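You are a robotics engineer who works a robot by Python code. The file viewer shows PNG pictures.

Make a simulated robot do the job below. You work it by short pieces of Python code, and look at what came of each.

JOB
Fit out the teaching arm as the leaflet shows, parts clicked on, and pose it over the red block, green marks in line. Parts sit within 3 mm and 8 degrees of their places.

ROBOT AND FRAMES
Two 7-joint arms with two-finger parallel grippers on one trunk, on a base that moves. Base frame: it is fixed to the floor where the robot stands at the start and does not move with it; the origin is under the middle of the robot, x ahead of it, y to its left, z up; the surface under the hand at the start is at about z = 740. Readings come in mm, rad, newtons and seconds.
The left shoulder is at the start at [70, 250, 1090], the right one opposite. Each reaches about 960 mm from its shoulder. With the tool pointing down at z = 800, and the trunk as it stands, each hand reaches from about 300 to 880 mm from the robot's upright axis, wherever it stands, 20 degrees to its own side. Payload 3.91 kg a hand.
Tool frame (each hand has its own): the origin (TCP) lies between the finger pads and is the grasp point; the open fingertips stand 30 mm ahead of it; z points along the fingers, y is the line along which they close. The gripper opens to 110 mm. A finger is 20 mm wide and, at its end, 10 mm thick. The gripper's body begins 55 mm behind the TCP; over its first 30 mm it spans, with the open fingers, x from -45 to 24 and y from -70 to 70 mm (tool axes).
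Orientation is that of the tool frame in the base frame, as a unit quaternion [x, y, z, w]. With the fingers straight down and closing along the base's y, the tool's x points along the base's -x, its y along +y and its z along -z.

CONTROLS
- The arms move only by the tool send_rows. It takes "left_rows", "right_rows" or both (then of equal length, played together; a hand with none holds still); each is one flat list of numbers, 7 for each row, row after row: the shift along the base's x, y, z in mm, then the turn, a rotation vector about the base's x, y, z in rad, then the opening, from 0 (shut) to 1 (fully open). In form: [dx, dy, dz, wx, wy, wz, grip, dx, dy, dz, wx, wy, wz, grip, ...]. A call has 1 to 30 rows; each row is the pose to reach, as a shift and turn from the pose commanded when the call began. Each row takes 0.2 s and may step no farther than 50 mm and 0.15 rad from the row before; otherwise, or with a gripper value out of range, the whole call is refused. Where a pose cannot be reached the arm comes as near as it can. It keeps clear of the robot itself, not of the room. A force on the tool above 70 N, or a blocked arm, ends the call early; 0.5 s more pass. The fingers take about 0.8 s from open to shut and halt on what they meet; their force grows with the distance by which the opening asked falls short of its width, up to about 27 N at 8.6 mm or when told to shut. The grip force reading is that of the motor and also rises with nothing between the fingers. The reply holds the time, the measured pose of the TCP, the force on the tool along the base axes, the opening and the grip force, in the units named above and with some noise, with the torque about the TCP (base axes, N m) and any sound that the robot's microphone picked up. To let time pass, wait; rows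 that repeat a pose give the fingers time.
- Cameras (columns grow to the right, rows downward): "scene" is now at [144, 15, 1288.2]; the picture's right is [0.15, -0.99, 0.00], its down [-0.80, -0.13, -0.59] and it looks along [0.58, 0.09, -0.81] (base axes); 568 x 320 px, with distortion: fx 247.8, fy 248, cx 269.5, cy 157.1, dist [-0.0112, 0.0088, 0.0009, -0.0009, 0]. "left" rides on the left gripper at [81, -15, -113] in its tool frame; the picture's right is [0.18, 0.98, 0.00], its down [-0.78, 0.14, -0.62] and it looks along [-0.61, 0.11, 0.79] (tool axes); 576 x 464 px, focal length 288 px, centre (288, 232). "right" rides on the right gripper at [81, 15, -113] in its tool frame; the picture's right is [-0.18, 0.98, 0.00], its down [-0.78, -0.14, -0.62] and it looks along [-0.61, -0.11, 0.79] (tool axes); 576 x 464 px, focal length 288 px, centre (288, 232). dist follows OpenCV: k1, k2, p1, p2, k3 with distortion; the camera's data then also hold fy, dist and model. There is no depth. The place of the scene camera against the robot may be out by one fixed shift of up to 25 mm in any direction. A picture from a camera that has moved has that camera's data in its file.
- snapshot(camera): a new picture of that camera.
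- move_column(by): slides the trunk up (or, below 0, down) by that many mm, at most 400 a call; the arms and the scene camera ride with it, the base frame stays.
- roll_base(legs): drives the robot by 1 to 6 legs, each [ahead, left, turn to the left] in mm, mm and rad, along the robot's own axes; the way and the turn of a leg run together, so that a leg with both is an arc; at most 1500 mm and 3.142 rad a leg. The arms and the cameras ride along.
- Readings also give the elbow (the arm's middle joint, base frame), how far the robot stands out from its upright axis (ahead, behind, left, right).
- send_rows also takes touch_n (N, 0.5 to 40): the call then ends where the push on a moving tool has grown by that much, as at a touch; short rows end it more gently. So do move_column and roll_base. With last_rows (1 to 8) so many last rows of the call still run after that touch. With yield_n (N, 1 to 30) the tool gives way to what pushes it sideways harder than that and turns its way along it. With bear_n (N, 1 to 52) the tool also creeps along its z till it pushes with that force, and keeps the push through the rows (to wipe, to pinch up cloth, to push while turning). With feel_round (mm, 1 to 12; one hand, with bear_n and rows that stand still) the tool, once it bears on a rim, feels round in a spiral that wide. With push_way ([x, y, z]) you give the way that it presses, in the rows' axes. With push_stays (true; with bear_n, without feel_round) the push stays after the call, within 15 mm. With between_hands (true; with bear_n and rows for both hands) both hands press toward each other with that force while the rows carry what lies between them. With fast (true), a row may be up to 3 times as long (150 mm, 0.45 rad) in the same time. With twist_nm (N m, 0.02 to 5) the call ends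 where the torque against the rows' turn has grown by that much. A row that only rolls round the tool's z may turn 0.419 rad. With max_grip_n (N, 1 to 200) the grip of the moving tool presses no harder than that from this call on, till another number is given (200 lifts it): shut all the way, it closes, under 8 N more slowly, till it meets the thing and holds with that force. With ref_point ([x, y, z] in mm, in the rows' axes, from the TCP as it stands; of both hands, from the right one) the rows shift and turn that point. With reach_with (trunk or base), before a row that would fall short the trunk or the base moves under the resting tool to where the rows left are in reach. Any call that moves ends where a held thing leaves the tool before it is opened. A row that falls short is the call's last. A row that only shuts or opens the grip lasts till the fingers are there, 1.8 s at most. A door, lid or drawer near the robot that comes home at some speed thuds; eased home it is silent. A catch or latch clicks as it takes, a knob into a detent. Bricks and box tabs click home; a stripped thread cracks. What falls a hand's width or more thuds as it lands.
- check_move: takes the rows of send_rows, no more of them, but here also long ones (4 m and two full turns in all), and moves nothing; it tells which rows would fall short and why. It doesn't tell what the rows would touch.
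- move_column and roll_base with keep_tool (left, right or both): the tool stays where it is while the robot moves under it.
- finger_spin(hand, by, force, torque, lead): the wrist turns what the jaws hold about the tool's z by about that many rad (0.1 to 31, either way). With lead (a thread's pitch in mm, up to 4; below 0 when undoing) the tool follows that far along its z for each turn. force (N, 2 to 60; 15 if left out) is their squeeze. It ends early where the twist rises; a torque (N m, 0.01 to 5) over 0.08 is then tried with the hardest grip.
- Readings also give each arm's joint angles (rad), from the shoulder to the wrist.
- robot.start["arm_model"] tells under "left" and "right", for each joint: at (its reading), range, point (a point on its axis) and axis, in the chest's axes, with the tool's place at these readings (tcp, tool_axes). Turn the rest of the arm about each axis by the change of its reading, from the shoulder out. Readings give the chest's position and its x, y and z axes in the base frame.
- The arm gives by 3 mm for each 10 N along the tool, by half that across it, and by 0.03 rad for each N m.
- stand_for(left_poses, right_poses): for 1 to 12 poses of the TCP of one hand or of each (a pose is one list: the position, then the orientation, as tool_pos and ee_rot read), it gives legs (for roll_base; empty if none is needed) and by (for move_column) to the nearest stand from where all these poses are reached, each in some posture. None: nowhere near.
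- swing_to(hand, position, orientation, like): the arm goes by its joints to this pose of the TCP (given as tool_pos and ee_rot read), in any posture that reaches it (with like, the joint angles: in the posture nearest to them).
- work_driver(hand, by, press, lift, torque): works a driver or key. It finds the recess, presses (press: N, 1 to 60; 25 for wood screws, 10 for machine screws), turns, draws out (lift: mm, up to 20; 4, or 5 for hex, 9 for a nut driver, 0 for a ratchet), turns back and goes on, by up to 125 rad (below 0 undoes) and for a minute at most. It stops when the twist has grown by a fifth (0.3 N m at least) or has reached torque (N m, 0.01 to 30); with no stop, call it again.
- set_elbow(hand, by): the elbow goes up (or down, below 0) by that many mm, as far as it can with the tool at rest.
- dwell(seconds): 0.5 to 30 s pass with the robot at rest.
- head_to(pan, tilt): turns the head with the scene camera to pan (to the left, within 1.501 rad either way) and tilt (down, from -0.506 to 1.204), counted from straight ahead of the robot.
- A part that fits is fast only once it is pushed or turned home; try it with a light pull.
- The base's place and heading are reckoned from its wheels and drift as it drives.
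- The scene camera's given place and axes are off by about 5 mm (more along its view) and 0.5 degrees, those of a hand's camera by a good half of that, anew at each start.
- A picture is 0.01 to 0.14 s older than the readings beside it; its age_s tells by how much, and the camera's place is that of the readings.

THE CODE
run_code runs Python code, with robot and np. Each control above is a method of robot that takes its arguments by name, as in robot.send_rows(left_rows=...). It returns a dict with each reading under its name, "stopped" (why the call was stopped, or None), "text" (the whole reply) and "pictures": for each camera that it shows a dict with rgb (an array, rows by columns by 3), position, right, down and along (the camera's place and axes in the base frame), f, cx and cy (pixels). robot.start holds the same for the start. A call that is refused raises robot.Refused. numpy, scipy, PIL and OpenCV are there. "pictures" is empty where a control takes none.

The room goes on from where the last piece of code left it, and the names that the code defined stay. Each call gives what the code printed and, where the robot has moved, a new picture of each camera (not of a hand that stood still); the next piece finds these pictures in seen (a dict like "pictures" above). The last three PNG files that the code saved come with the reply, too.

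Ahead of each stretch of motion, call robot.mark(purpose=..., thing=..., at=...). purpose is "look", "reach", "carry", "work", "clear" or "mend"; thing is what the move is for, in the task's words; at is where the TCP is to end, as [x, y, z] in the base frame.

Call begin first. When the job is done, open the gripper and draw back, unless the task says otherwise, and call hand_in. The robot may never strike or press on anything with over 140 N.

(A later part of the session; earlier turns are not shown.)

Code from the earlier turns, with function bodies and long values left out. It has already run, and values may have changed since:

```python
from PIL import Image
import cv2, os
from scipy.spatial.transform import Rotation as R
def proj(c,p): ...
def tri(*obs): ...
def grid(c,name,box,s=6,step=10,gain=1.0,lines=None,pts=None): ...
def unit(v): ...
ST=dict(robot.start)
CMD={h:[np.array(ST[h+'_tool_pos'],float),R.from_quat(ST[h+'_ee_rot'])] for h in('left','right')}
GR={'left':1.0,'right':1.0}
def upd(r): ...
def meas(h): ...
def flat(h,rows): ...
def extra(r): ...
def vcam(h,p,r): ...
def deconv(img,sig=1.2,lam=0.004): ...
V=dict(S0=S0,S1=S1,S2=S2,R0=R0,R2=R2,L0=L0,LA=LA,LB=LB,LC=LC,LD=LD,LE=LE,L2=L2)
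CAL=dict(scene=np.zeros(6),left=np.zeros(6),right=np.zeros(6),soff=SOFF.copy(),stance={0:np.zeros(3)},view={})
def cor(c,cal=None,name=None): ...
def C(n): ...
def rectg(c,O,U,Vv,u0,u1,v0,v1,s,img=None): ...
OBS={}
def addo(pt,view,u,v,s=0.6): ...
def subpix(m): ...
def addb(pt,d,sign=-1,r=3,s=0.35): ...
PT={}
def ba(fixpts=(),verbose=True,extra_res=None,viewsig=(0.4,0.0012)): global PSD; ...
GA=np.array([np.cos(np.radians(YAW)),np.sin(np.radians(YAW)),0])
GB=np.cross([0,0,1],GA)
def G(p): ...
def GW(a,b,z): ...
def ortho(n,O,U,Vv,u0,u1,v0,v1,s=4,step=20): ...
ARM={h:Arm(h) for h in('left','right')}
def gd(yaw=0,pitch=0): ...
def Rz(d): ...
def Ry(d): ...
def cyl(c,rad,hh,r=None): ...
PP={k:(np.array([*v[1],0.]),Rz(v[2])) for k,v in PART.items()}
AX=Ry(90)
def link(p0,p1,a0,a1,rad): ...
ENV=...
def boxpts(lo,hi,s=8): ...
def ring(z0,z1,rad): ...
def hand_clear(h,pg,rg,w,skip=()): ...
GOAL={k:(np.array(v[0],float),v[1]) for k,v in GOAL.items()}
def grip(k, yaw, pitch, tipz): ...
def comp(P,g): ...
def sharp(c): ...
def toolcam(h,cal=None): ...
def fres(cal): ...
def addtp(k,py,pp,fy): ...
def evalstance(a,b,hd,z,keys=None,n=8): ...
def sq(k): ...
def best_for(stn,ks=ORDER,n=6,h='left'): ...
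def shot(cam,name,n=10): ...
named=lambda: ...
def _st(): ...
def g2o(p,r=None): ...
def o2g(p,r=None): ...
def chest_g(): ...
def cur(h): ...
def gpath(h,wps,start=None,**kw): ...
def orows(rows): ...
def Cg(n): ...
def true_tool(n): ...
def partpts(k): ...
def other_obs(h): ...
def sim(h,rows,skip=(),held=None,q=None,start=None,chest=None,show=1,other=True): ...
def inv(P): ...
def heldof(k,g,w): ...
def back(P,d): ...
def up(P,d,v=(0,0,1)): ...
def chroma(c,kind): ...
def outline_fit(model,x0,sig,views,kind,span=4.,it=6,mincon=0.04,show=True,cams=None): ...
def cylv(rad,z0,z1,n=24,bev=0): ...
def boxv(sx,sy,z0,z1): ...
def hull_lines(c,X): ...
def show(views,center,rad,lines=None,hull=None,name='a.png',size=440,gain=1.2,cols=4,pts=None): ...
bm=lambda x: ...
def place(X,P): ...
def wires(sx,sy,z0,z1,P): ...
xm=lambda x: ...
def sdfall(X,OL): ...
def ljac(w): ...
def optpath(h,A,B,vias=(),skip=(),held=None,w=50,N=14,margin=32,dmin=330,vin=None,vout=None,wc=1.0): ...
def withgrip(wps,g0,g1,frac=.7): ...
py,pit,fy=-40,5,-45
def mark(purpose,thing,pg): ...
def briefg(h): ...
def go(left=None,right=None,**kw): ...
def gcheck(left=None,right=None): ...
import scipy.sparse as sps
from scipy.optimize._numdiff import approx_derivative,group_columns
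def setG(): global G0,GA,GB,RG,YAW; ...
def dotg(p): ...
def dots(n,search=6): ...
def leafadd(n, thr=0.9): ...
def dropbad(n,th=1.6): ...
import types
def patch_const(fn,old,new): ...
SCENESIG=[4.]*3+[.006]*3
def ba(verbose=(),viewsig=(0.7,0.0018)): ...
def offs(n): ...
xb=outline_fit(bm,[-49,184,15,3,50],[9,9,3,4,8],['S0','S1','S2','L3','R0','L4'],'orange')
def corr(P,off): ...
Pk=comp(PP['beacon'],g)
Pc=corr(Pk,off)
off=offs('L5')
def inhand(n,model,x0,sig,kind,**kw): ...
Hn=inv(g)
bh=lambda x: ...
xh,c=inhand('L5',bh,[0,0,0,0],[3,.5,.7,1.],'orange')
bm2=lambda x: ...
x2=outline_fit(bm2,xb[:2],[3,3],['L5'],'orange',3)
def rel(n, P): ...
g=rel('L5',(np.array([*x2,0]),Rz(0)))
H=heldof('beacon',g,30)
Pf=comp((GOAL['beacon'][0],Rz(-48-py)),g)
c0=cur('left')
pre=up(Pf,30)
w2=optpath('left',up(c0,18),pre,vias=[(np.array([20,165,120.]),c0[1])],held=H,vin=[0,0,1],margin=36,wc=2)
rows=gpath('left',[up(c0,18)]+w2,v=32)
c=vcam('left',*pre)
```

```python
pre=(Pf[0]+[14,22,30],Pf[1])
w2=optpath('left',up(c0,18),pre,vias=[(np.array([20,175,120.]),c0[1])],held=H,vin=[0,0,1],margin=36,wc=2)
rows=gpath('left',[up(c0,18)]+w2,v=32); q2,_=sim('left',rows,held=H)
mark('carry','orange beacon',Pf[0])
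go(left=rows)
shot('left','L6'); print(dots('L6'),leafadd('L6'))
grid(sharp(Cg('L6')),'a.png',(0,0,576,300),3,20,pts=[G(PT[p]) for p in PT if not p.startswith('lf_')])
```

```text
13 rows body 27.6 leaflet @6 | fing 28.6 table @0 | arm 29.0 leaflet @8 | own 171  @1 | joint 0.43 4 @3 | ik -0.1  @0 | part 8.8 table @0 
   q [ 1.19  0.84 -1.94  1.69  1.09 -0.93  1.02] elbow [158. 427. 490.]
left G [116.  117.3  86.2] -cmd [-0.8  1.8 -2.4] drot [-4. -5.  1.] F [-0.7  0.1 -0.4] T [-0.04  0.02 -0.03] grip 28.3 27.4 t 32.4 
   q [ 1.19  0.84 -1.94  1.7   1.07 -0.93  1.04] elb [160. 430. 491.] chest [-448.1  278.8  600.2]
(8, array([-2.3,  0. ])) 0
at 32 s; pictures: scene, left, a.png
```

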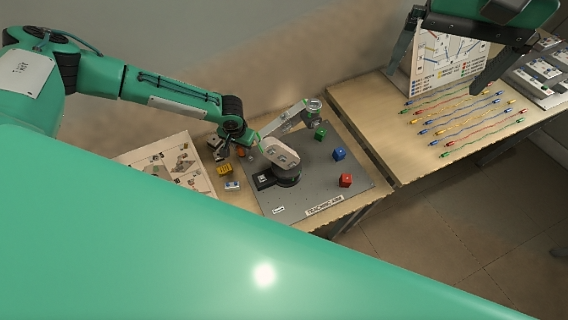

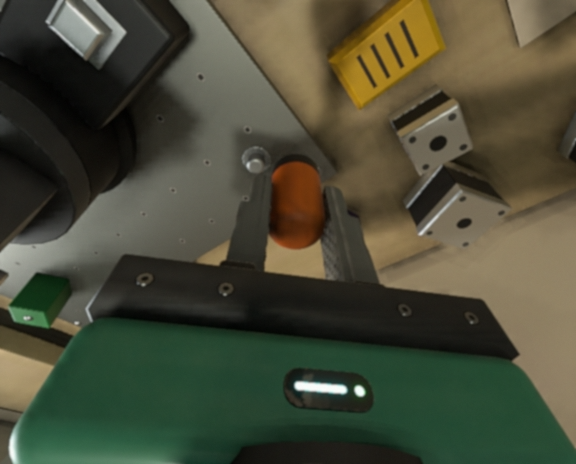

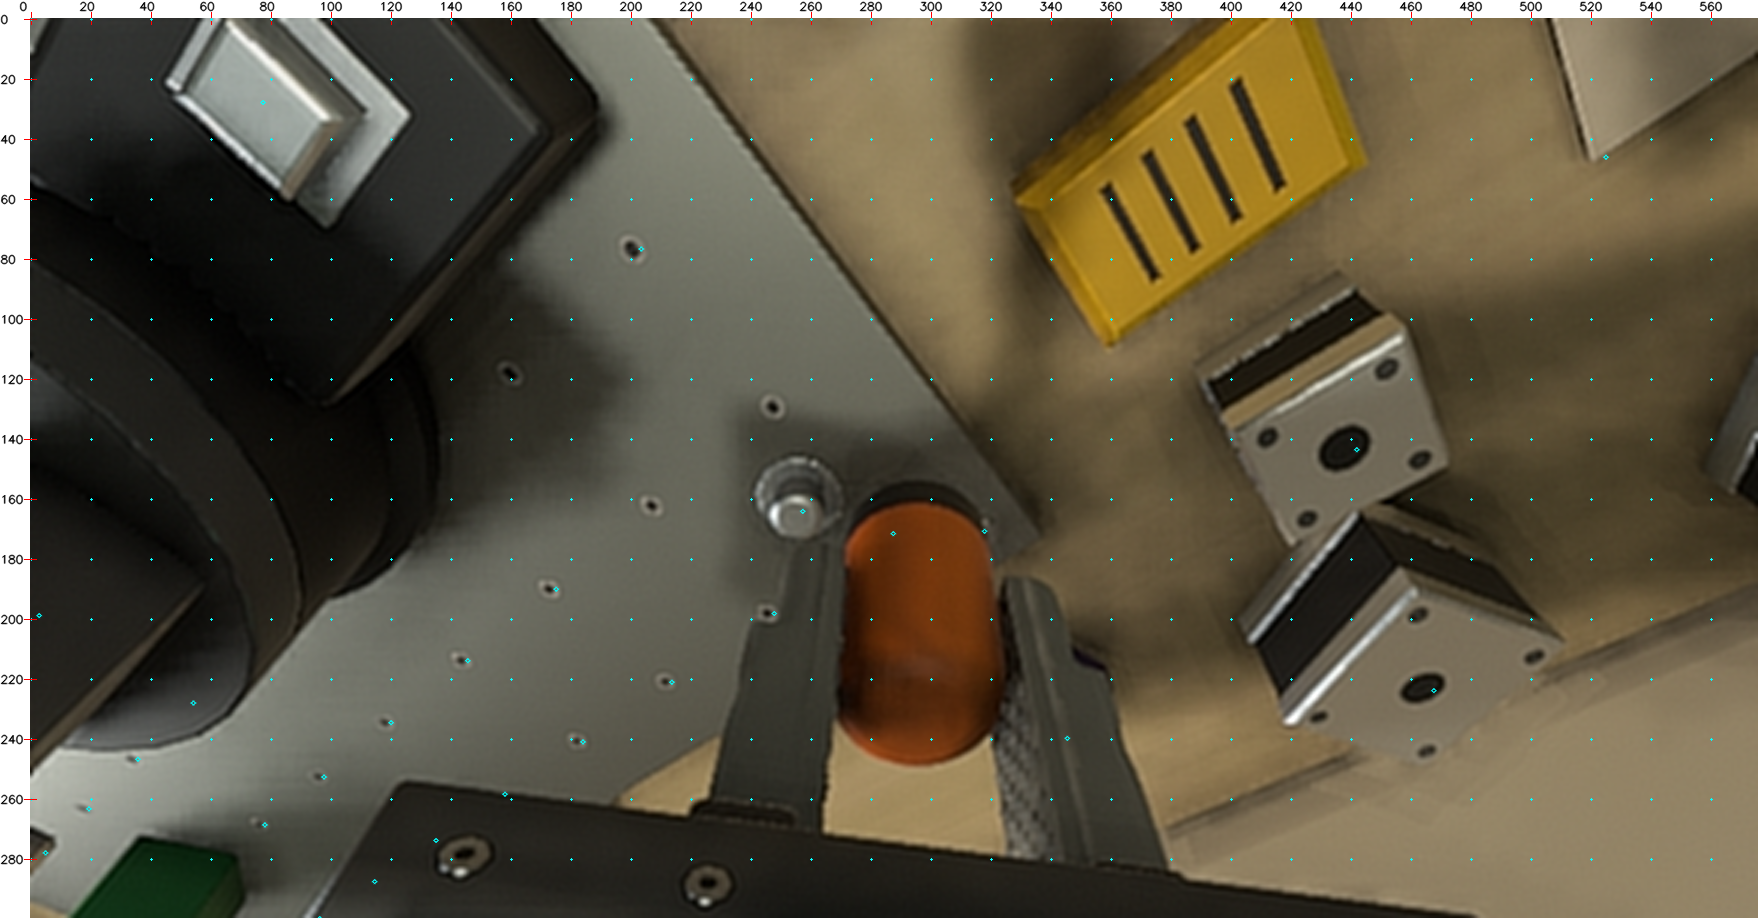

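```python
addb('mS1',dict(L6=(437.5,143,10)));addb('mB',dict(L6=(464,223,8)));addb('footR',dict(L6=(519.8,47.5,0)))
addb('d_2_2',dict(L6=(247,129,3)));addb('d_1_1',dict(L6=(159.5,118,3)));addb('d_2_1',dict(L6=(206.7,162,3)))
ba.__defaults__=((),(1.0,0.002))
ba(('cal','L6','L5','L4')); off=offs('L6')
def orthoG(n,O,U,Vv,h,s=10,step=5,gain=1.2,marks=()):
    c=Cg(n); img=deconv(c['flt'],1.0,.003) if c['cam']=='left' else c['rgb']; img=(255*(img/255.)**(1/gain)).astype(np.uint8)
    im,q=rectg(c,np.array(O,float),np.array(U,float),np.array(Vv,float),-h,h,-h,h,s,img); im=np.ascontiguousarray(im)
    for x in range(-(h//step)*step,h,step):
        X=int(round((x+h)*s))
        if x%(2*step)==0: cv2.putText(im,str(x),(X-8,10),0,.35,(255,255,0),1,cv2.LINE_AA); cv2.putText(im,str(x),(0,int((h-x)*s)+4),0,.35,(255,255,0),1,cv2.LINE_AA)
        for y in range(-(h//step)*step,h,step): cv2.circle(im,(X,int(round((h-y)*s))),2 if x==0 and y==0 else 1,(255,0,0) if x==0 or y==0 else (0,255,255),-1)
    for m in marks:
        f=lambda a,b:(int(round((a+h)*s*16)),int(round((h-b)*s*16)))
        if len(m)==1: cv2.circle(im,f(0,0),int(m[0]*s*16),(255,0,255),1,cv2.LINE_AA,4)
        else: cv2.rectangle(im,f(-m[0]/2,-m[1]/2),f(m[0]/2,m[1]/2),(255,0,255),1,cv2.LINE_AA,4)
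    cv2.putText(im,n,(4,im.shape[0]-6),0,.5,(255,255,0),1,cv2.LINE_AA); return im
def tile(ims,cols,name='a.png'):
    ims=list(ims)
    while len(ims)%cols: ims.append(np.zeros_like(ims[0]))
    Image.fromarray(np.vstack([np.hstack(ims[i:i+cols]) for i in range(0,len(ims),cols)])).save(name)
UR,UA,UZ=[0,-1,0],[1,0,0],[0,0,1]
tile([orthoG(n,[105,91.5,z],UR,UA,20,11,marks=[(r_,)]) for z,r_ in((7.5,9),(15.5,5)) for n in('L6','R0','L3','R2')],4)
tile([orthoG(n,[0,91.5,z],UR,UA,20,11,marks=[(r_,r_)]) for z,r_ in((41.5,24),(49.5,16)) for n in('L6','R0','L3','R3')],4,'b.png')
```

```text
scene [ 0.6  2.5 -1. ] [-6.9 -2.6  0.6] sd [3.1 3.5 5.3]
left [-3.5 -1.9 -3.1] [ 3.5 -1.4  0.8] sd [0.3 0.3 0.5]
right [ 1.  -1.6  0.4] [ 1.7  2.  -1.1] sd [0.3 0.3 0.5]
grid [ 395.711 -202.777  738.627   -0.33 ] stance {0: array([0., 0., 0.]), 1: array([ 7.473, 12.554,  0.019])} fing [-0.  -0.5  0.6  0.7 -0.2 -0.1 -0.5  0.1  0.5 -0.6  0.9  0.5  0.  -1.1 -1.3  0.5]
L4 14 rms 0.15 [-0.6  0.6 -0.1] [-0.3  0.1  0.3] sd [0.6 0.6 0.5]
L5 4 rms 0.09 [-0.5  0.3  0.4] [-0.3  0.3 -0.3] sd [0.6 0.6 0.7]
L6 12 rms 0.12 [ 1.1  0.3 -0.5] [-0.2  1.1  0.9] sd [0.6 0.6 0.5]
L6 true [116.7 118.2  86.1] true-cmd [-0.2  2.1 -2.6] [-5. -1.  0.] true-reading [ 0.6  0.3 -0.2] [-1.  4. -0.]
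at 32 s; pictures: a.png, b.png
```

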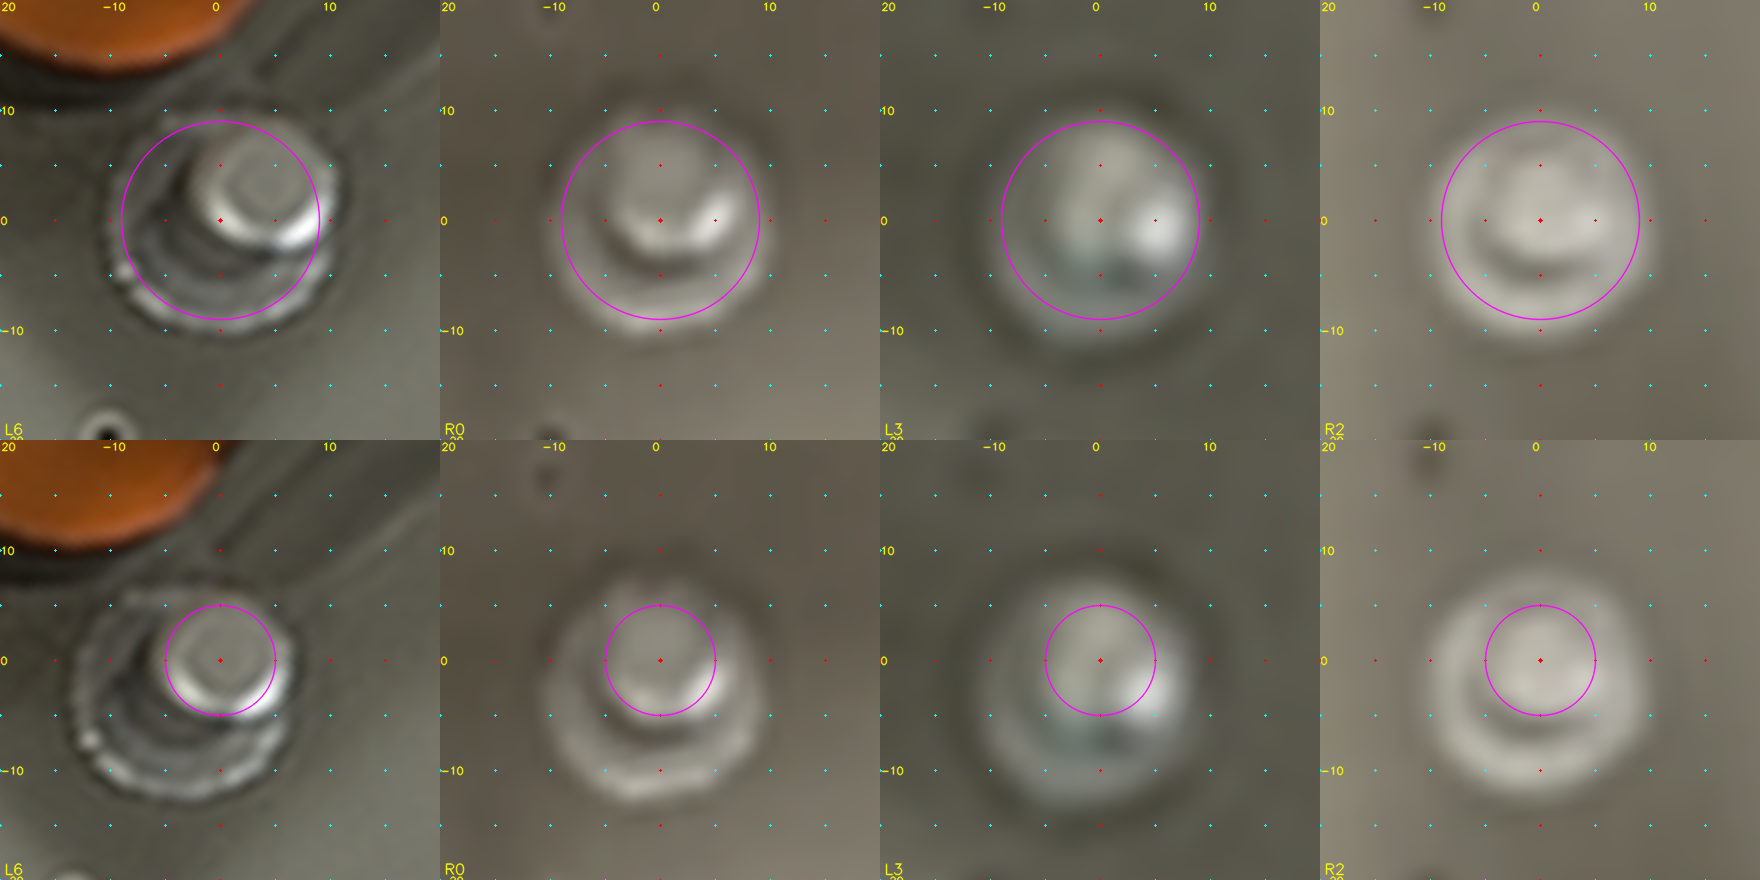

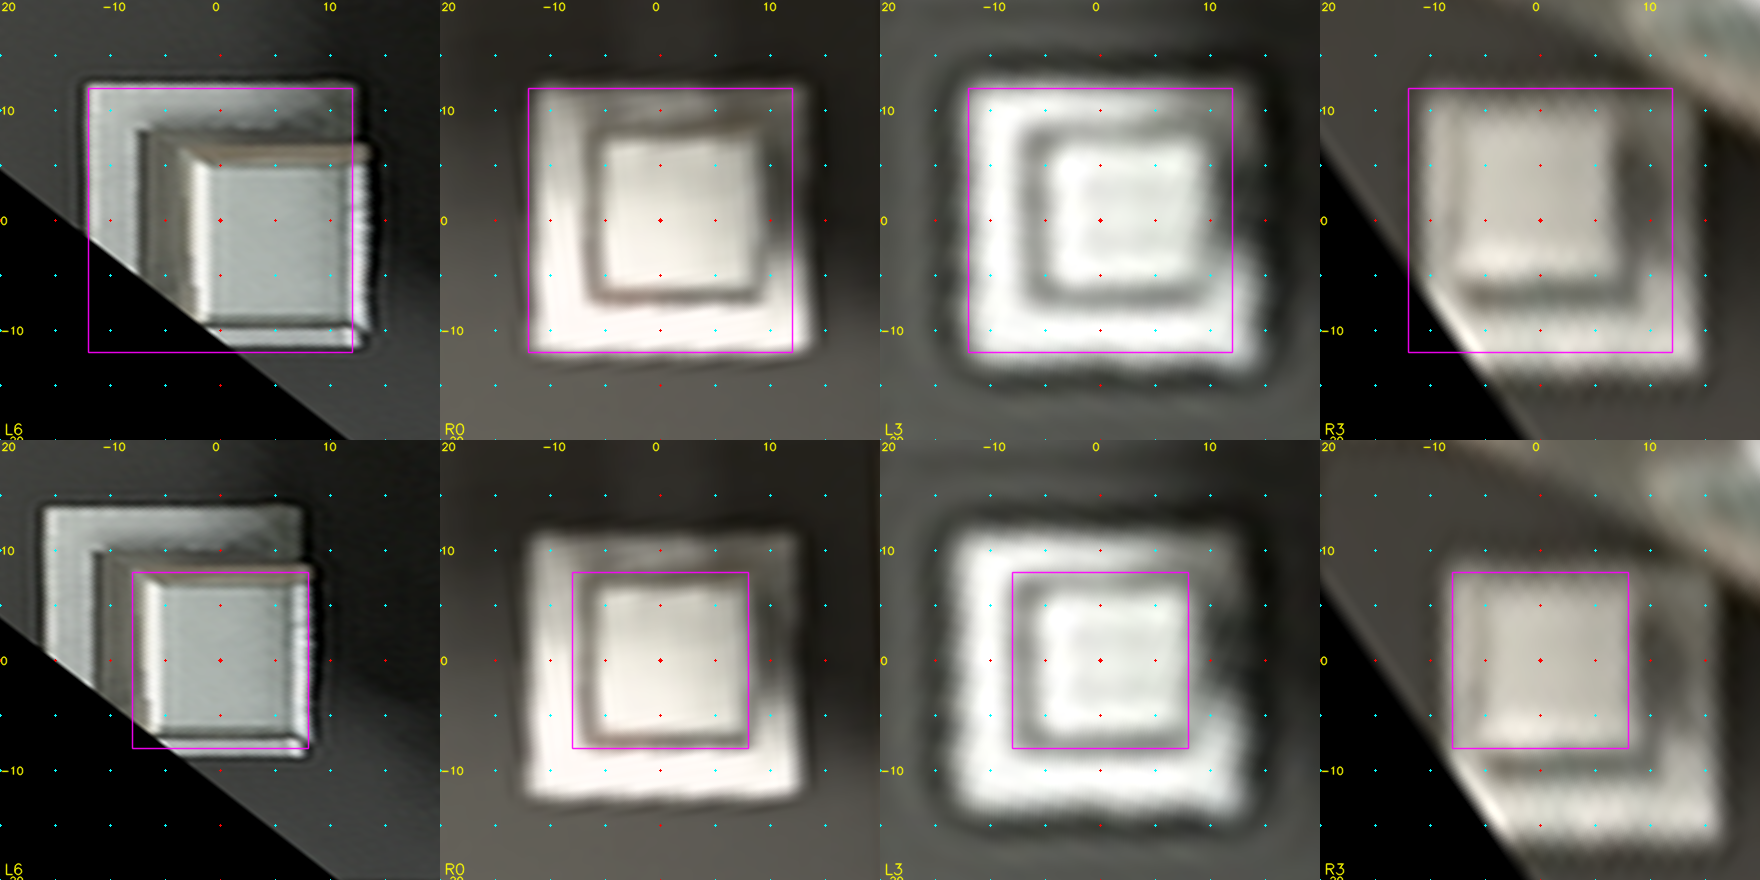

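```python
GOAL['beacon']=(np.array([105,91.4,7.3]),Rz(-48-py)); GOAL['motorB']=(np.array([0.1,91.0,41.5]),Rz(0))
TR_={}
def setbias(n):
    h=V[n]['cam']; p,r=true_tool(n); pm,rm=o2g(*meas(h)); TR_[h]=(p-pm,r*rm.inv())
def truepose(h):
    pm,rm=o2g(*meas(h)); return pm+TR_[h][0],TR_[h][1]*rm
def nowoff(h):
    p,r=truepose(h); pc,rc,_=cur(h); return p-pc,r*rc.inv()
def partnow(h,g): return comp(truepose(h),inv(g))
def perr(h,g,goal):
    P=partnow(h,g); e=comp(inv(goal),P); print('   part vs seat (seat axes):',e[0].round(1),'rot',np.degrees(e[1].as_rotvec()).round(1)); return e
setbias('L6')
Pf=comp(GOAL['beacon'],g)
off=nowoff('left')
rows=gpath('left',[corr((Pf[0]+[3,5,19],Pf[1]),off),corr(up(Pf,12),off)],v=20); rows+=[rows[-1]]
go(left=rows); perr('left',g,GOAL['beacon'])
```

```text
left G [101.6  92.8  73. ] -cmd [-1.6  1.5  0.4] drot [ 0. -8. -3.] F [-0.2 -0.4  0.5] T [0.05 0.02 0.04] grip 28.3 27.1 t 33.8 
   q [ 1.16  0.76 -1.93  1.65  1.06 -0.94  1.07] elb [155. 403. 476.] chest [-447.5  279.8  601.5]
   part vs seat (seat axes): [-0.6 -0.2 14.8] rot [ 0.3 -0.2 -0.2]
at 34 s; pictures: scene, left
```

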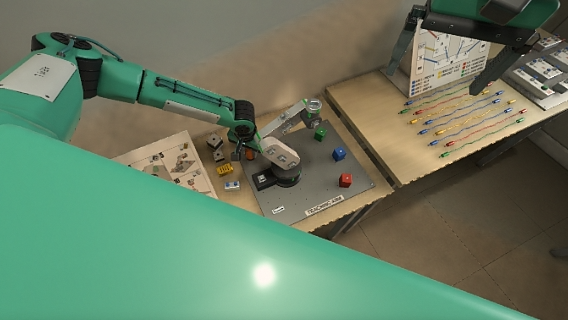

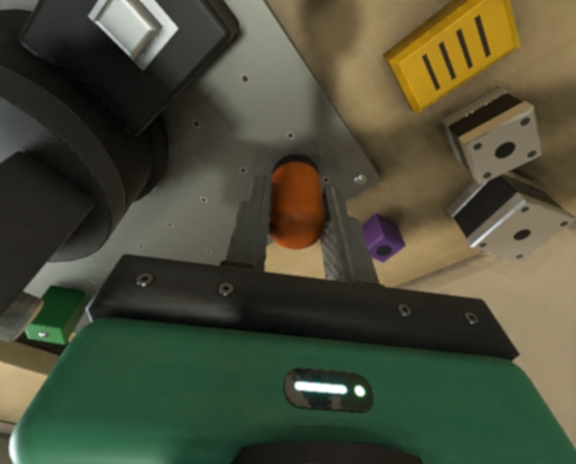

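```python
def fix(cam,name,pts=None,v=True):
    shot(cam,name); k=dots(name),leafadd(name)
    for p,(sg,r_) in (pts or {}).items():
        u,v_=proj(C(name),PT[p]); addb(p,{name:(u,v_,r_)},sg)
    ba((name,) if v else ()); 
    if cam!='scene': setbias(name); print(k,end=' '); offs(name)
fix('left','L7',dict(mS1=(-1,11),mB=(-1,9)))
e=perr('left',g,GOAL['beacon'])
off=nowoff('left')
rows=[(*corr(up(Pf,z),off),0.) for z in(11,8.5,6.5,4.5,2.5,0.5,-1.5,-3)]
mark('work','orange beacon (press onto its stud)',Pf[0])
r=go(left=rows,touch_n=7); perr('left',g,GOAL['beacon']);
```

```text
L7 10 rms 0.05 [-0.9  0.5 -0.4] [-0.3 -0.8  0.2] sd [0.5 0.5 0.5]
((8, array([ 2.1, -0.8])), 0) L7 true [101.8  92.8  70.2] true-cmd [-1.3  1.7 -2.5] [-1. -5.  1.] true-reading [ 0.4  0.2 -2.9] [-1.  3.  4.]
   part vs seat (seat axes): [-0.9 -0.6 12.3] rot [ 0.3 -0.2  0. ]
  >> heard: snap
  >> stopped in row 8 (left hand): the force on the tool changed by as much as was asked; the commanded pose now lies on the row's line, as far along as the tool got
STOPPED: stopped in row 8 (left hand): the force on the tool changed by as much as was asked; the commanded pose now lies on the row's line, as far along as the tool got
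left G [103.5  91.5  61. ] -cmd [0. 0. 0.] drot [0. 0. 0.] F [-1.6  0.4 -0.6] T [-0.   -0.12  0.  ] grip 28.3 27.0 t 36.0 
   q [ 1.14  0.76 -1.92  1.62  1.06 -0.92  1.05] elb [153. 403. 469.] chest [-447.7  279.8  601.5]
   part vs seat (seat axes): [ 0.6 -1.5  0.1] rot [0.1 0.5 0.2]
at 36 s; pictures: scene, left
```

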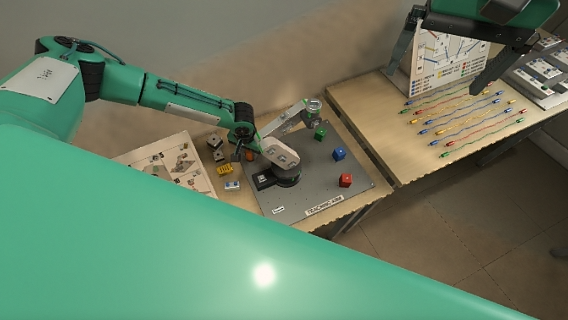

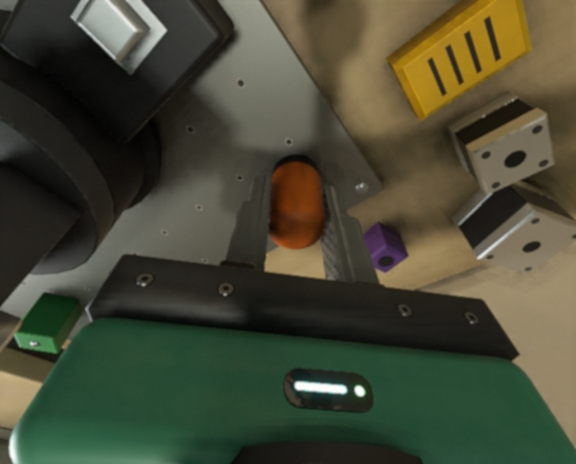

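```python
CMD['left']=list(g2o(*corr(Pf,off)))
OFF={'left':off,'right':(np.zeros(3),R.identity())}
def send(left=None,right=None,quiet=False,**kw):
    rows={h:list(x) for h,x in(('left',left),('right',right)) if x}
    N=max(len(x) for x in rows.values())
    for h in rows: rows[h]+= [rows[h][-1]]*(N-len(rows[h]))
    i=0
    while i<N:
        j=min(N,i+30)
        for h in rows:
            for k in range(i,j):
                if (rows[h][k][1]*CMD[h][1].inv()).magnitude()>2.9: j=min(j,k);break
        old={h:(CMD[h][0].copy(),CMD[h][1]) for h in rows}
        r=robot.send_rows(**{h+'_rows':flat(h,rows[h][i:j]) for h in rows},**kw); upd(r)
        for h in rows:
            CMD[h]=[rows[h][j-1][0].copy(),rows[h][j-1][1]]; GR[h]=rows[h][j-1][2]
        extra(r)
        if r['stopped']:
            import re; m=re.search(r'row (\d+)',r['stopped']); k=int(m.group(1)) if m else j-i
            for h in rows:
                L=[old[h]]+[x[:2] for x in rows[h][i:i+k]]; pm=meas(h)[0]; best=None
                for a,b in zip(L[:-1],L[1:]):
                    d=b[0]-a[0]; t=float(np.clip((pm-a[0])@d/max(d@d,1e-9),0,1)); e=np.linalg.norm(a[0]+t*d-pm)
                    if best is None or e<=best[0]: best=(e,a[0]+t*d,R.from_rotvec((b[1]*a[1].inv()).as_rotvec()*t)*a[1])
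                CMD[h]=[best[1],best[2]] if best[0]<6 else list(meas(h)); GR[h]=rows[h][min(i+k,j)-1][2]
            break
        i=j
    return r
def truepose(h):
    p,r,_=cur(h); return p+OFF[h][0],OFF[h][1]*r
def fix(cam,name,pts=None,v=True):
    shot(cam,name); k=dots(name),leafadd(name)
    for p,(sg,r_) in (pts or {}).items():
        u,v_=proj(C(name),PT[p]); addb(p,{name:(u,v_,r_)},sg)
    ba((name,) if v else ()); 
    if cam!='scene': print(k,end=' '); OFF[cam]=offs(name)
def pull(h,way,d=2.0):
    p,r,g_=cur(h); rows=[(p+unit(way)*d,r,g_)]*4
    return go(**{h:rows})
pull('left',[0,0,1],2.0)
```

```text
left G [103.5  91.4  61. ] -cmd [-0.7 -0.3 -1.4] drot [4. 1. 0.] F [-2.5  0.1 -5.4] T [-0.01 -0.1  -0.07] grip 28.3 27.0 t 36.9 
   q [ 1.14  0.76 -1.92  1.62  1.06 -0.92  1.05] elb [152. 402. 470.] chest [-447.1  279.4  601.6]
at 37 s; pictures: scene
```

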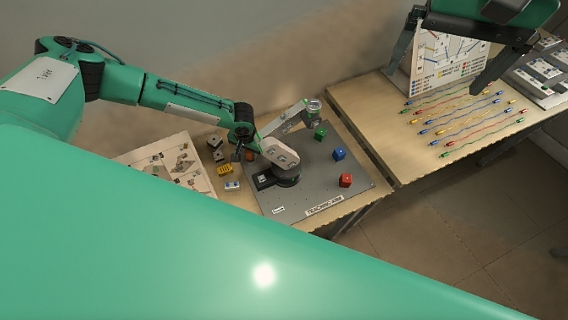

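```python
PP['beacon']=GOAL['beacon']
b1,b2=G(PT['btn1']),G(PT['btn2']); PP['box']=(np.array([*((b1+b2)/2)[:2],0]),Rz(np.degrees(np.arctan2(*(b1-b2)[[1,0]]))-90)); print(PP['box'][0],PP['box'][1].as_rotvec()[2]*57.3)
GOAL['box']=(np.array([-110,81.3,7.3]),Rz(0))
for k in ('motorA','motorB','small1','purple'):
    PP[k]=(np.array([*G(PT[dict(motorA='mA',motorB='mB',small1='mS1',purple='purp')[k]])[:2],0]),PP[k][1])
ENV['upper']=link((1.3,116),(71.3,238),-28,-1,26); ENV['fore']=link((71.3,238),(-42,304),1,27,22)+[cyl([31,71.3,238],10,5,AX),cyl([31,-42,304],10,5,AX)]
c0=cur('left')
for pit in(-22,-28,-35):
    gb=grip('box',0,pit,6); Pk=comp(PP['box'],gb); print(pit)
    w1=optpath('left',up(c0,50),back(Pk,50),w=70,vout=Pk[1].apply([0,0,1]),vin=[0,0,1],wc=2)
    rows=gpath('left',[(*up(c0,50),.45)]+withgrip(w1,.45,.62)+[(*Pk,.62)]); q,_=sim('left',rows,skip=('box','beacon'))
gb=grip('box',90,3,8); gb=(gb[0]+[0,-6,0],gb[1]); Pk=comp(PP['box'],gb); print(hand_clear('right',*Pk,36,('box',)),hand_clear('left',*Pk,36,('box',)))
print(cur('right')[0],ST['right_joint angles'])
```

```text
[ 23.58  189.027   0.   ] -16.224245722591323
-22
12 rows body 13.8 fore @1 | fing 6.0 table @11 | arm -31.9 leaflet @11 | own 245  @0 | joint 0.64 3 @11 | ik -0.0  @0 
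   q [ 1.05  0.84 -1.93  1.62  1.55 -0.96  1.24] elbow [146. 444. 455.]
-28
12 rows body 13.6 fore @1 | fing 6.0 table @11 | arm -22.3 leaflet @11 | own 245  @0 | joint 0.65 3 @0 | ik -0.1  @11 
   q [ 1.03  0.83 -1.9   1.55  1.7  -1.02  1.11] elbow [144. 439. 449.]
-35
12 rows body 13.7 fore @1 | fing 6.0 table @11 | arm -11.1 leaflet @11 | own 242  @11 | joint 0.65 3 @0 | ik -0.1  @11 
   q [ 1.01  0.8  -1.88  1.45  1.85 -1.1   0.98] elbow [141. 431. 441.]
((9.5, 'upper'), (8.0, 'table')) ((7.8, 'upper'), (8.0, 'table'))
[-173.526 -132.489  543.762] [1.581, 0.546, -1.211, 1.96, -1.417, 1.902, -1.7]
at 37 s; pictures: none, as the robot has not moved
```

```python
def swivel(h,q,pose,dz,chest=None):
    # posture for the same pose with the elbow dz higher (as far as it goes)
    ch=chest or chest_g(); A=ARM[h]; q=np.array(q,float); q,_=A.ik(*pose[:2],q,ch); z0=A.fk(q,ch)[2][3][2]
    for it in range(200):
        x,M,Ps,As=A.fk(q,ch); J=np.vstack([np.cross(As,x-Ps).T/300,As.T]); n=np.linalg.svd(J)[2][-1]
        gz=np.r_[np.cross(As[:3],Ps[3]-Ps[:3])[:,2],0,0,0,0]@n; e=z0+dz-Ps[3][2]
        if abs(e)<2 or abs(gz)<8: break
        q2=q+n*np.clip(e/gz,-.04,.04)
        if (q2<A.lim[:,0]+.03).any() or (q2>A.lim[:,1]-.03).any(): break
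        q,_=A.ik(*pose[:2],q2,ch)
    return q
for pit in(-25,-32,-40):
  for dz in(60,110):
    gb=grip('box',0,pit,6); Pk=comp(PP['box'],gb); print(pit,dz,end=' ')
    q0=swivel('left',ST['left_joint angles'],c0,dz)
    if dz==60:
        w1=optpath('left',up(c0,50),back(Pk,50),w=70,vout=Pk[1].apply([0,0,1]),vin=[0,0,1],wc=2)
        rows=gpath('left',[(*up(c0,50),.45)]+withgrip(w1,.45,.62)+[(*Pk,.62)])
    q,_=sim('left',rows,skip=('box','beacon'),q=q0)
print('right')
gb=grip('box',90,2,10); gb=(gb[0]+[0,-5,0],gb[1]); Pk=comp(PP['box'],gb)
pre=(Pk[0]+[-10,0,32],Pk[1])
w1=optpath('right',cur('right'),pre,vias=[(np.array([-150,150,200.]),gd(60,0))],w=40,wc=2)
rows=gpath('right',withgrip(w1,1,.36)+[(*Pk,.36)]); q,_=sim('right',rows,skip=('box',),other=False,show=2)
```

```text
-25 60 12 rows body 13.6 fore @1 | fing 6.0 table @11 | arm -10.9 leaflet @11 | own 242  @0 | joint 0.25 3 @0 | ik -0.1  @9 
   q [ 1.28  0.73 -2.29  1.59  1.85 -0.78  1.12] elbow [162. 387. 501.]
-25 110 12 rows body 13.6 fore @1 | fing 6.0 table @11 | arm -1.3 leaflet @11 | own 234  @0 | joint 0.04 3 @0 | ik -0.1  @9 
   q [ 1.38  0.65 -2.47  1.59  2.01 -0.67  1.06] elbow [164. 353. 524.]
-32 60 12 rows body 13.8 fore @1 | fing 6.0 table @11 | arm -2.0 leaflet @11 | own 242  @0 | joint 0.25 3 @0 | ik -0.0  @0 
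   q [ 1.24  0.73 -2.24  1.5   2.02 -0.88  0.95] elbow [159. 386. 489.]
-32 110 12 rows body 13.8 fore @1 | fing 6.0 table @11 | arm 4.3 leaflet @11 | own 235  @0 | joint 0.04 3 @0 | ik -0.0  @0 
   q [ 1.32  0.66 -2.4   1.5   2.16 -0.8   0.89] elbow [161. 359. 508.]
-40 60 13 rows body 13.3 fore @1 | fing 6.0 table @12 | arm 3.3 leaflet @12 | own 241  @12 | joint 0.25 3 @0 | ik -0.1  @10 
   q [ 1.18  0.7  -2.19  1.38  2.18 -1.02  0.81] elbow [153. 382. 472.]
-40 110 13 rows body 13.3 fore @1 | fing 6.0 table @12 | arm 9.7 leaflet @12 | own 234  @0 | joint 0.04 3 @0 | ik -0.1  @10 
   q [ 1.26  0.65 -2.34  1.38  2.3  -0.96  0.75] elbow [156. 359. 489.]
right
0 [-173. -122.  531.] body 246.8 wrist fing 171.2 wrist arm 350.4 wrist joint 0.12 6 [-460. -328.  604.]
1 [-170. -101.  505.] body 218.9 wrist fing 148.7 wrist arm 323.9 wrist joint 0.15 6 [-452. -325.  589.]
2 [-168.  -81.  479.] body 193.6 wrist fing 130.6 wrist arm 298.7 wrist joint 0.2 6 [-443. -321.  575.]
3 [-166.  -60.  452.] body 171.9 wrist fing 118.6 wrist arm 274.9 wrist joint 0.24 6 [-433. -316.  561.]
4 [-164.  -39.  426.] body 154.8 wrist fing 113.9 wrist arm 253.0 wrist joint 0.27 6 [-422. -310.  547.]
5 [-162.  -19.  400.] body 138.8 wrist fing 113.7 wrist arm 233.5 wrist joint 0.31 6 [-409. -302.  534.]
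6 [-159.    2.  374.] body 122.1 wrist fing 107.7 wrist arm 216.9 wrist joint 0.31 4 [-396. -293.  522.]
7 [-157.   23.  348.] body 104.4 wrist fing 99.3 wrist arm 203.9 wrist joint 0.31 4 [-381. -282.  510.]
8 [-154.   43.  322.] body 94.0 wrist fing 94.0 wrist arm 194.6 wrist joint 0.32 4 [-366. -269.  498.]
9 [-151.   63.  296.] body 93.4 wrist fing 95.7 wrist arm 185.7 wrist joint 0.33 4 [-350. -255.  488.]
10 [-147.   84.  270.] body 102.1 wrist fing 89.2 upper arm 179.6 wrist joint 0.36 4 [-334. -238.  478.]
11 [-142.  103.  243.] body 89.0 upper fing 82.2 upper arm 172.4 wrist joint 0.4 4 [-318. -220.  469.]
12 [-136.  123.  217.] body 74.6 upper fing 76.3 upper arm 165.2 wrist joint 0.42 2 [-303. -200.  461.]
13 [-128.  141.  191.] body 69.5 upper fing 77.7 upper arm 157.2 wrist joint 0.36 2 [-289. -180.  453.]
14 [-116.  157.  165.] body 69.9 upper fing 82.9 upper arm 147.1 wrist joint 0.3 2 [-277. -160.  447.]
15 [-100.  172.  140.] body 69.3 upper fing 67.0 fing2 arm 127.1 upper joint 0.24 2 [-266. -139.  443.]
16 [-78. 181. 118.] body 59.5 upper fing 55.9 fing2 arm 100.2 upper joint 0.15 7 [-257. -121.  439.]
17 [-52. 186. 100.] body 51.5 upper fing 57.8 fing2 arm 70.7 upper joint 0.0 7 [-235.  -97.  461.]
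18 [-20. 185.  89.] body 33.5 leaflet fing 45.6 leaflet arm 54.8 upper joint 0.0 2 [-209.  -71.  508.]
19 [  8. 184.  76.] body -3.5 upper fing 41.5 leaflet arm 45.0 upper joint 0.0 2 [-209.  -72.  509.]
20 [ 19. 184.  55.] body -1.5 upper fing 25.0 table arm 35.8 upper joint 0.0 2 [-212.  -69.  494.]
21 [ 22. 184.  40.] body 6.9 upper fing 10.0 table arm 32.0 upper joint 0.0 2 [-215.  -67.  483.]
22 rows body -3.5 upper @19 | fing 10.0 table @21 | arm 32.0 upper @21 | own 103  @13 | joint 0.0 7 @17 | ik -91.8  @21 
   q [ 1.28 -0.4  -2.38  1.32 -2.    0.74 -3.  ] elbow [-215.  -67.  483.]
at 37 s; pictures: none, as the robot has not moved
```

```python
shot('scene','S4'); print(dots('S4')); 
for p_,uv in dict(greenscr=(321,131),bluescr=(340.3,150.7),redscr=(346.8,177.5),scrFR=(371.9,183.5),scrBR=(326.8,121.6),gm_baseFix=(292.4,178.8),st_flange=(313.6,101),gm_rollFix=(309,114.5)).items():
    a=cv2.getRectSubPix(V['S3']['flt'],(13,13),uv); m=subpix(cv2.matchTemplate(cv2.getRectSubPix(V['S4']['flt'],(23,23),uv),a,cv2.TM_CCOEFF_NORMED)); addo(p_,'S4',uv[0]+m[0]-5,uv[1]+m[1]-5,.7)
ba(('S4',))
x,M,Ps,As=ARM['left'].fk(ST['left_joint angles'],chest_g()); print(x,truepose('left')[0])
Ps=Ps+(truepose('left')[0]-x)*np.array([0,0,0,.5,.7,1,1])[:,None]
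c=Cg('S4'); d=unit(Ps[3]-Ps[5]); nrm=unit(np.cross(d,Ps[5]-c['position']))
im=orthoG('S4',Ps[5]+d*150,-d,nrm*np.sign(nrm[2]),330,2.6,10,1.5); Image.fromarray(im[500:1250]).save('a.png')
```

```text
(7, array([-0.7, -1.8]))
S4 15 rms 0.23 [ 1.6  2.2 -0.1] [-2.6  0.5  1. ] sd [2.8 2.8 2.7]
[102.672  94.695  64.03 ] [102.981  93.488  59.916]
at 37 s; pictures: a.png
```

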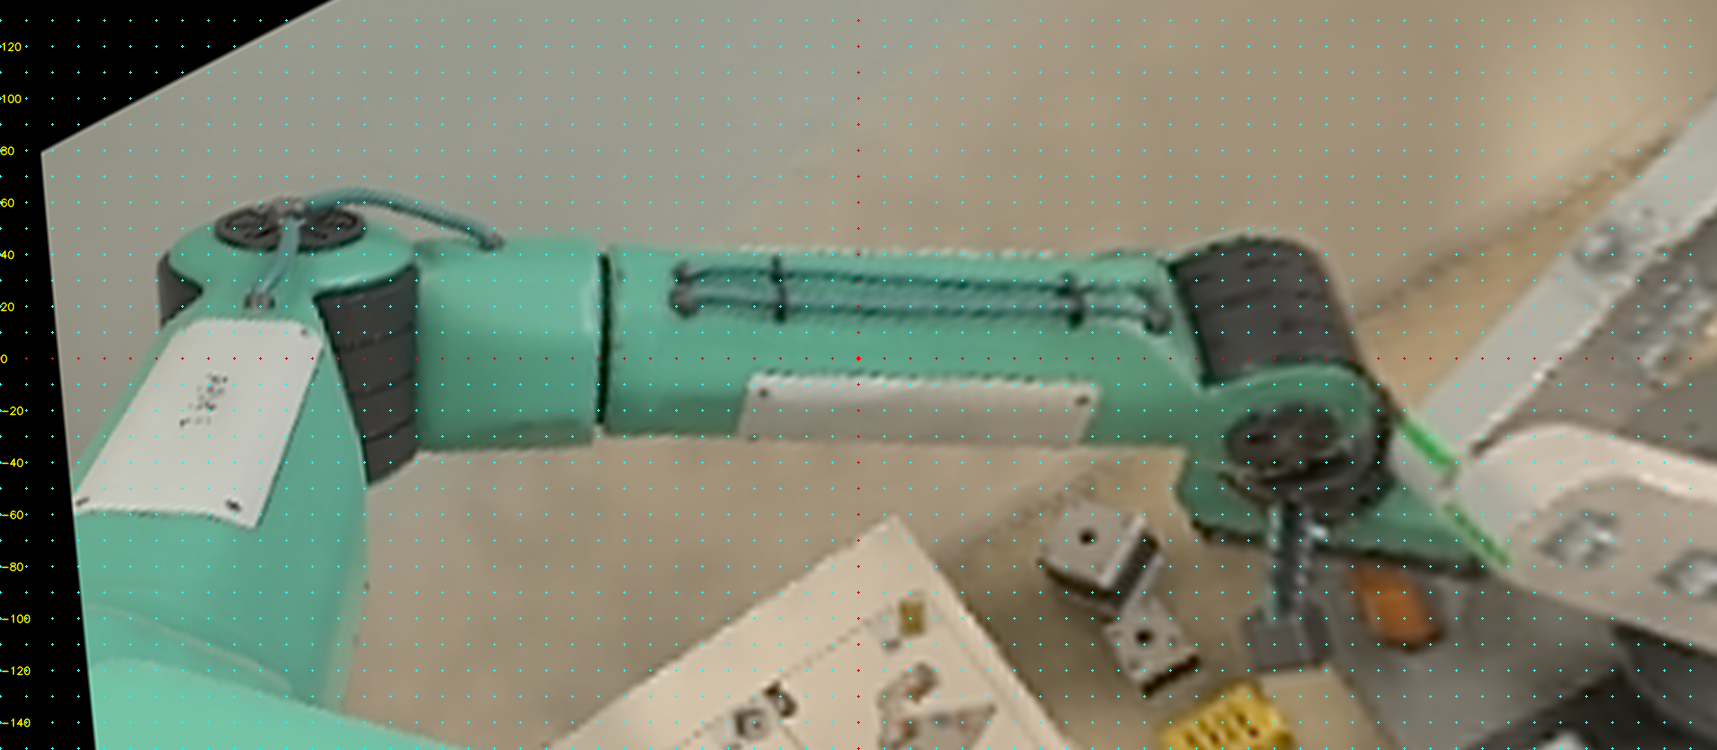

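```python
def armspheres(Ps):
    t=np.linspace(0,1,9)[:,None]; t2=np.linspace(0,1,20)
    return np.vstack([Ps[1]+(Ps[3]-Ps[1])*t,Ps[3]+(Ps[5]-Ps[3])*t2[:,None]]),np.r_[np.full(9,60),np.interp(t2,[0,.12,.3,.88,1],[60,48,40,39,48])]
BODY={h:np.vstack([boxpts((-45,-56,-107),(26,56,-55)),ring(-160,-107,38),ring(-215,-165,44),np.array([88,s*16,-122])+Ry(-38).apply(boxpts((-14,-15,-15),(14,15,15),7)),boxpts((30,s*8-8,-140),(80,s*8+8,-112),10)]) for h,s in(('left',-1),('right',1))}
c0=cur('left')
gb=grip('box',0,-36,6); Pk=comp(PP['box'],gb)
q0=swivel('left',ST['left_joint angles'],c0,100)
w1=optpath('left',up(c0,42),back(Pk,40),w=70,vin=[0,0,1],wc=2)
rows=gpath('left',[(*up(c0,42),.45)]+withgrip(w1,.45,.62)+[(*Pk,.62)],v=25); q,_=sim('left',rows,skip=('box',),q=q0,show=2)
H=heldof('box',gb,50); Pf=comp((GOAL['box'][0],Rz(180)),gb)
pre=up(Pf,35)
w2=optpath('left',up(Pk,20),pre,vias=[(np.array([-40,190,130.]),gd(-40,-15)),(np.array([-110,170,130.]),gd(-110,-15))],held=H,vin=[0,0,1],wc=2,N=18)
r2=gpath('left',[up(Pk,20)]+w2+[Pf],start=(*Pk,0)); q2,_=sim('left',r2,held=H,q=q,start=(*Pk,0),show=2)
```

```text
0 [104.  92.  82.] body 19.7 fore fing -8.1 beacon arm 17.4 fore joint 0.04 3 [160. 303. 577.]
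1 [104.  92. 104.] body 15.5 fore fing 7.1 beacon arm 25.3 fore joint 0.03 3 [163. 310. 594.]
2 [107.  96.  99.] body 20.8 fore fing 14.8 beacon arm 38.7 fore joint 0.04 3 [166. 323. 588.]
3 [103. 103.  98.] body 29.4 fore fing 14.8 beacon arm 53.7 fore joint 0.07 3 [169. 340. 578.]
4 [ 96. 113.  96.] body 34.0 fore fing 16.4 beacon arm 53.0 wall joint 0.12 3 [170. 351. 568.]
5 [ 89. 124.  95.] body 37.6 fore fing 19.7 beacon arm 53.0 wall joint 0.16 3 [170. 356. 561.]
6 [ 82. 137.  92.] body 42.3 fore fing 26.4 beacon arm 53.3 wall joint 0.18 3 [169. 358. 554.]
7 [ 76. 150.  89.] body 48.7 fore fing 30.6 base arm 53.8 wall joint 0.19 3 [169. 360. 547.]
8 [ 69. 163.  84.] body 52.1 beacon fing 24.8 base arm 54.6 wall joint 0.2 3 [168. 363. 539.]
9 [ 60. 175.  76.] body 37.3 beacon fing 22.3 base arm 49.2 leaflet joint 0.2 3 [166. 367. 528.]
10 [ 47. 183.  59.] body 18.4 beacon fing 24.0 base arm 32.7 leaflet joint 0.21 3 [164. 368. 514.]
11 [ 37. 186.  44.] body 13.0 beacon fing 13.8 table arm 21.4 leaflet joint 0.21 3 [161. 364. 503.]
12 [ 32. 187.  36.] body 11.8 beacon fing 6.0 table arm 15.6 leaflet joint 0.21 3 [159. 361. 497.]
13 rows body 11.8 beacon @12 | fing -8.1 beacon @0 | arm 15.6 leaflet @12 | own 236  @0 | joint 0.03 3 @1 | ik -0.1  @11 
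   q [ 1.29  0.67 -2.36  1.44  2.23 -0.88  0.82] elbow [159. 361. 497.]
0 [ 32. 187.  56.] body 17.1 beacon fing 15.9 table arm 19.5 leaflet joint 0.2 3 part 9.9 table [163. 367. 513.]
1 [ 29. 185.  60.] body 27.3 beacon fing 26.5 table arm 21.9 leaflet joint 0.19 3 part 20.7 table [165. 369. 518.]
2 [ 24. 181.  62.] body 32.8 leaflet fing 27.1 table arm 21.4 leaflet joint 0.19 3 part 21.5 table [165. 369. 522.]
3 [ 18. 177.  64.] body 32.8 leaflet fing 27.2 table arm 20.8 leaflet joint 0.18 3 part 21.6 table [166. 369. 526.]
4 [ 11. 173.  66.] body 32.6 leaflet fing 26.2 base arm 20.7 leaflet joint 0.16 3 part 21.7 table [167. 366. 531.]
5 [  3. 168.  66.] body 32.2 leaflet fing 22.7 base arm 21.4 leaflet joint 0.14 3 part 19.9 base [167. 360. 536.]
6 [ -9. 166.  66.] body 28.4 fore fing 22.8 base arm 24.4 leaflet joint 0.08 3 part 17.0 base [167. 349. 544.]
7 [-24. 165.  67.] body 26.7 upper fing 27.6 table arm 24.1 fore joint 0.01 3 part 17.0 base [165. 330. 553.]
8 [-42. 166.  70.] body 27.5 upper fing 30.8 table arm 25.1 upper joint 0.0 3 part 23.1 table [162. 318. 554.]
9 [-57. 171.  76.] body 29.4 upper fing 34.5 fing2 arm 27.8 upper joint 0.01 3 part 28.6 table [160. 312. 549.]
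10 [-68. 173.  81.] body 31.1 upper fing 29.5 fing2 arm 30.2 upper joint 0.02 3 part 35.0 table [155. 294. 549.]
11 [-75. 173.  84.] body 33.9 upper fing 25.9 fing2 arm 33.2 upper joint 0.0 3 part 29.6 fing2 [147. 270. 552.]
12 [-81. 172.  87.] body 37.4 upper fing 23.1 fing2 arm 36.7 upper joint 0.0 3 part 26.5 fing2 [140. 251. 553.]
13 [-85. 170.  88.] body 33.6 upper fing 21.6 fing2 arm 40.9 upper joint 0.0 3 part 24.5 fing2 [131. 234. 553.]
14 [-88. 167.  90.] body 30.6 upper fing 20.9 fing2 arm 46.1 upper joint 0.0 3 part 23.0 fing2 [123. 217. 553.]
15 [-91. 164.  91.] body 32.2 upper fing 20.5 fing2 arm 52.1 upper joint 0.0 3 part 21.6 fing2 [114. 202. 552.]
16 [-93. 160.  91.] body 40.7 upper fing 20.3 fing2 arm 57.0 upper joint 0.0 3 part 20.7 fing2 [104. 187. 552.]
17 [-96. 155.  91.] body 48.1 upper fing 19.9 fing2 arm 61.7 upper joint 0.0 3 part 19.5 fing2 [ 94. 173. 551.]
18 [-98. 150.  91.] body 50.8 upper fing 19.6 fing2 arm 64.0 upper joint 0.0 3 part 18.7 fing2 [ 83. 159. 549.]
19 [-99. 143.  90.] body 50.6 upper fing 19.4 fing2 arm 66.3 upper joint 0.0 3 part 18.3 fing2 [ 73. 147. 547.]
20 [-102.  136.   89.] body 52.4 upper fing 19.1 fing2 arm 69.7 upper joint 0.0 3 part 18.3 fing2 [ 63. 137. 544.]
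21 [-104.  129.   88.] body 54.3 upper fing 18.9 fing2 arm 73.5 upper joint 0.0 3 part 19.1 fing2 [ 53. 128. 541.]
22 [-107.  123.   87.] body 56.2 upper fing 19.0 fing2 arm 78.2 upper joint 0.0 3 part 20.9 fing2 [ 44. 120. 537.]
23 [-109.  116.   85.] body 60.6 upper fing 20.0 fing2 arm 82.0 upper joint 0.0 3 part 23.7 fing2 [ 36. 114. 532.]
24 [-112.  109.   84.] body 67.6 upper fing 22.4 fing2 arm 86.0 upper joint 0.0 3 part 27.5 fing2 [ 29. 109. 527.]
25 [-114.  101.   82.] body 68.6 upper fing 26.5 fing2 arm 88.6 upper joint 0.0 3 part 32.7 fing2 [ 23. 106. 521.]
26 [-116.   92.   81.] body 69.4 upper fing 32.6 fing2 arm 90.9 upper joint 0.0 3 part 37.3 plate [ 19. 104. 516.]
27 [-118.   82.   79.] body 73.4 upper fing 41.1 fing2 arm 92.2 upper joint 0.0 3 part 36.4 plate [ 14. 101. 511.]
28 [-119.   81.   62.] body 67.0 fing2 fing 25.3 plate arm 81.5 upper joint 0.0 3 part 19.3 plate [ 15. 108. 492.]
29 [-119.   81.   43.] body 52.8 fing2 fing 6.9 plate arm 70.6 upper joint 0.0 3 part 0.9 plate [ 14. 114. 474.]
30 rows body 17.1 beacon @0 | fing 6.9 plate @29 | arm 19.5 leaflet @0 | own 121  @28 | joint 0.0 3 @8 | ik -0.1  @28 | part 0.9 plate @29 
   q [ 1.29 -0.08 -2.57  1.76  0.86 -1.39 -0.05] elbow [ 14. 114. 474.]
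at 37 s; pictures: none, as the robot has not moved
```

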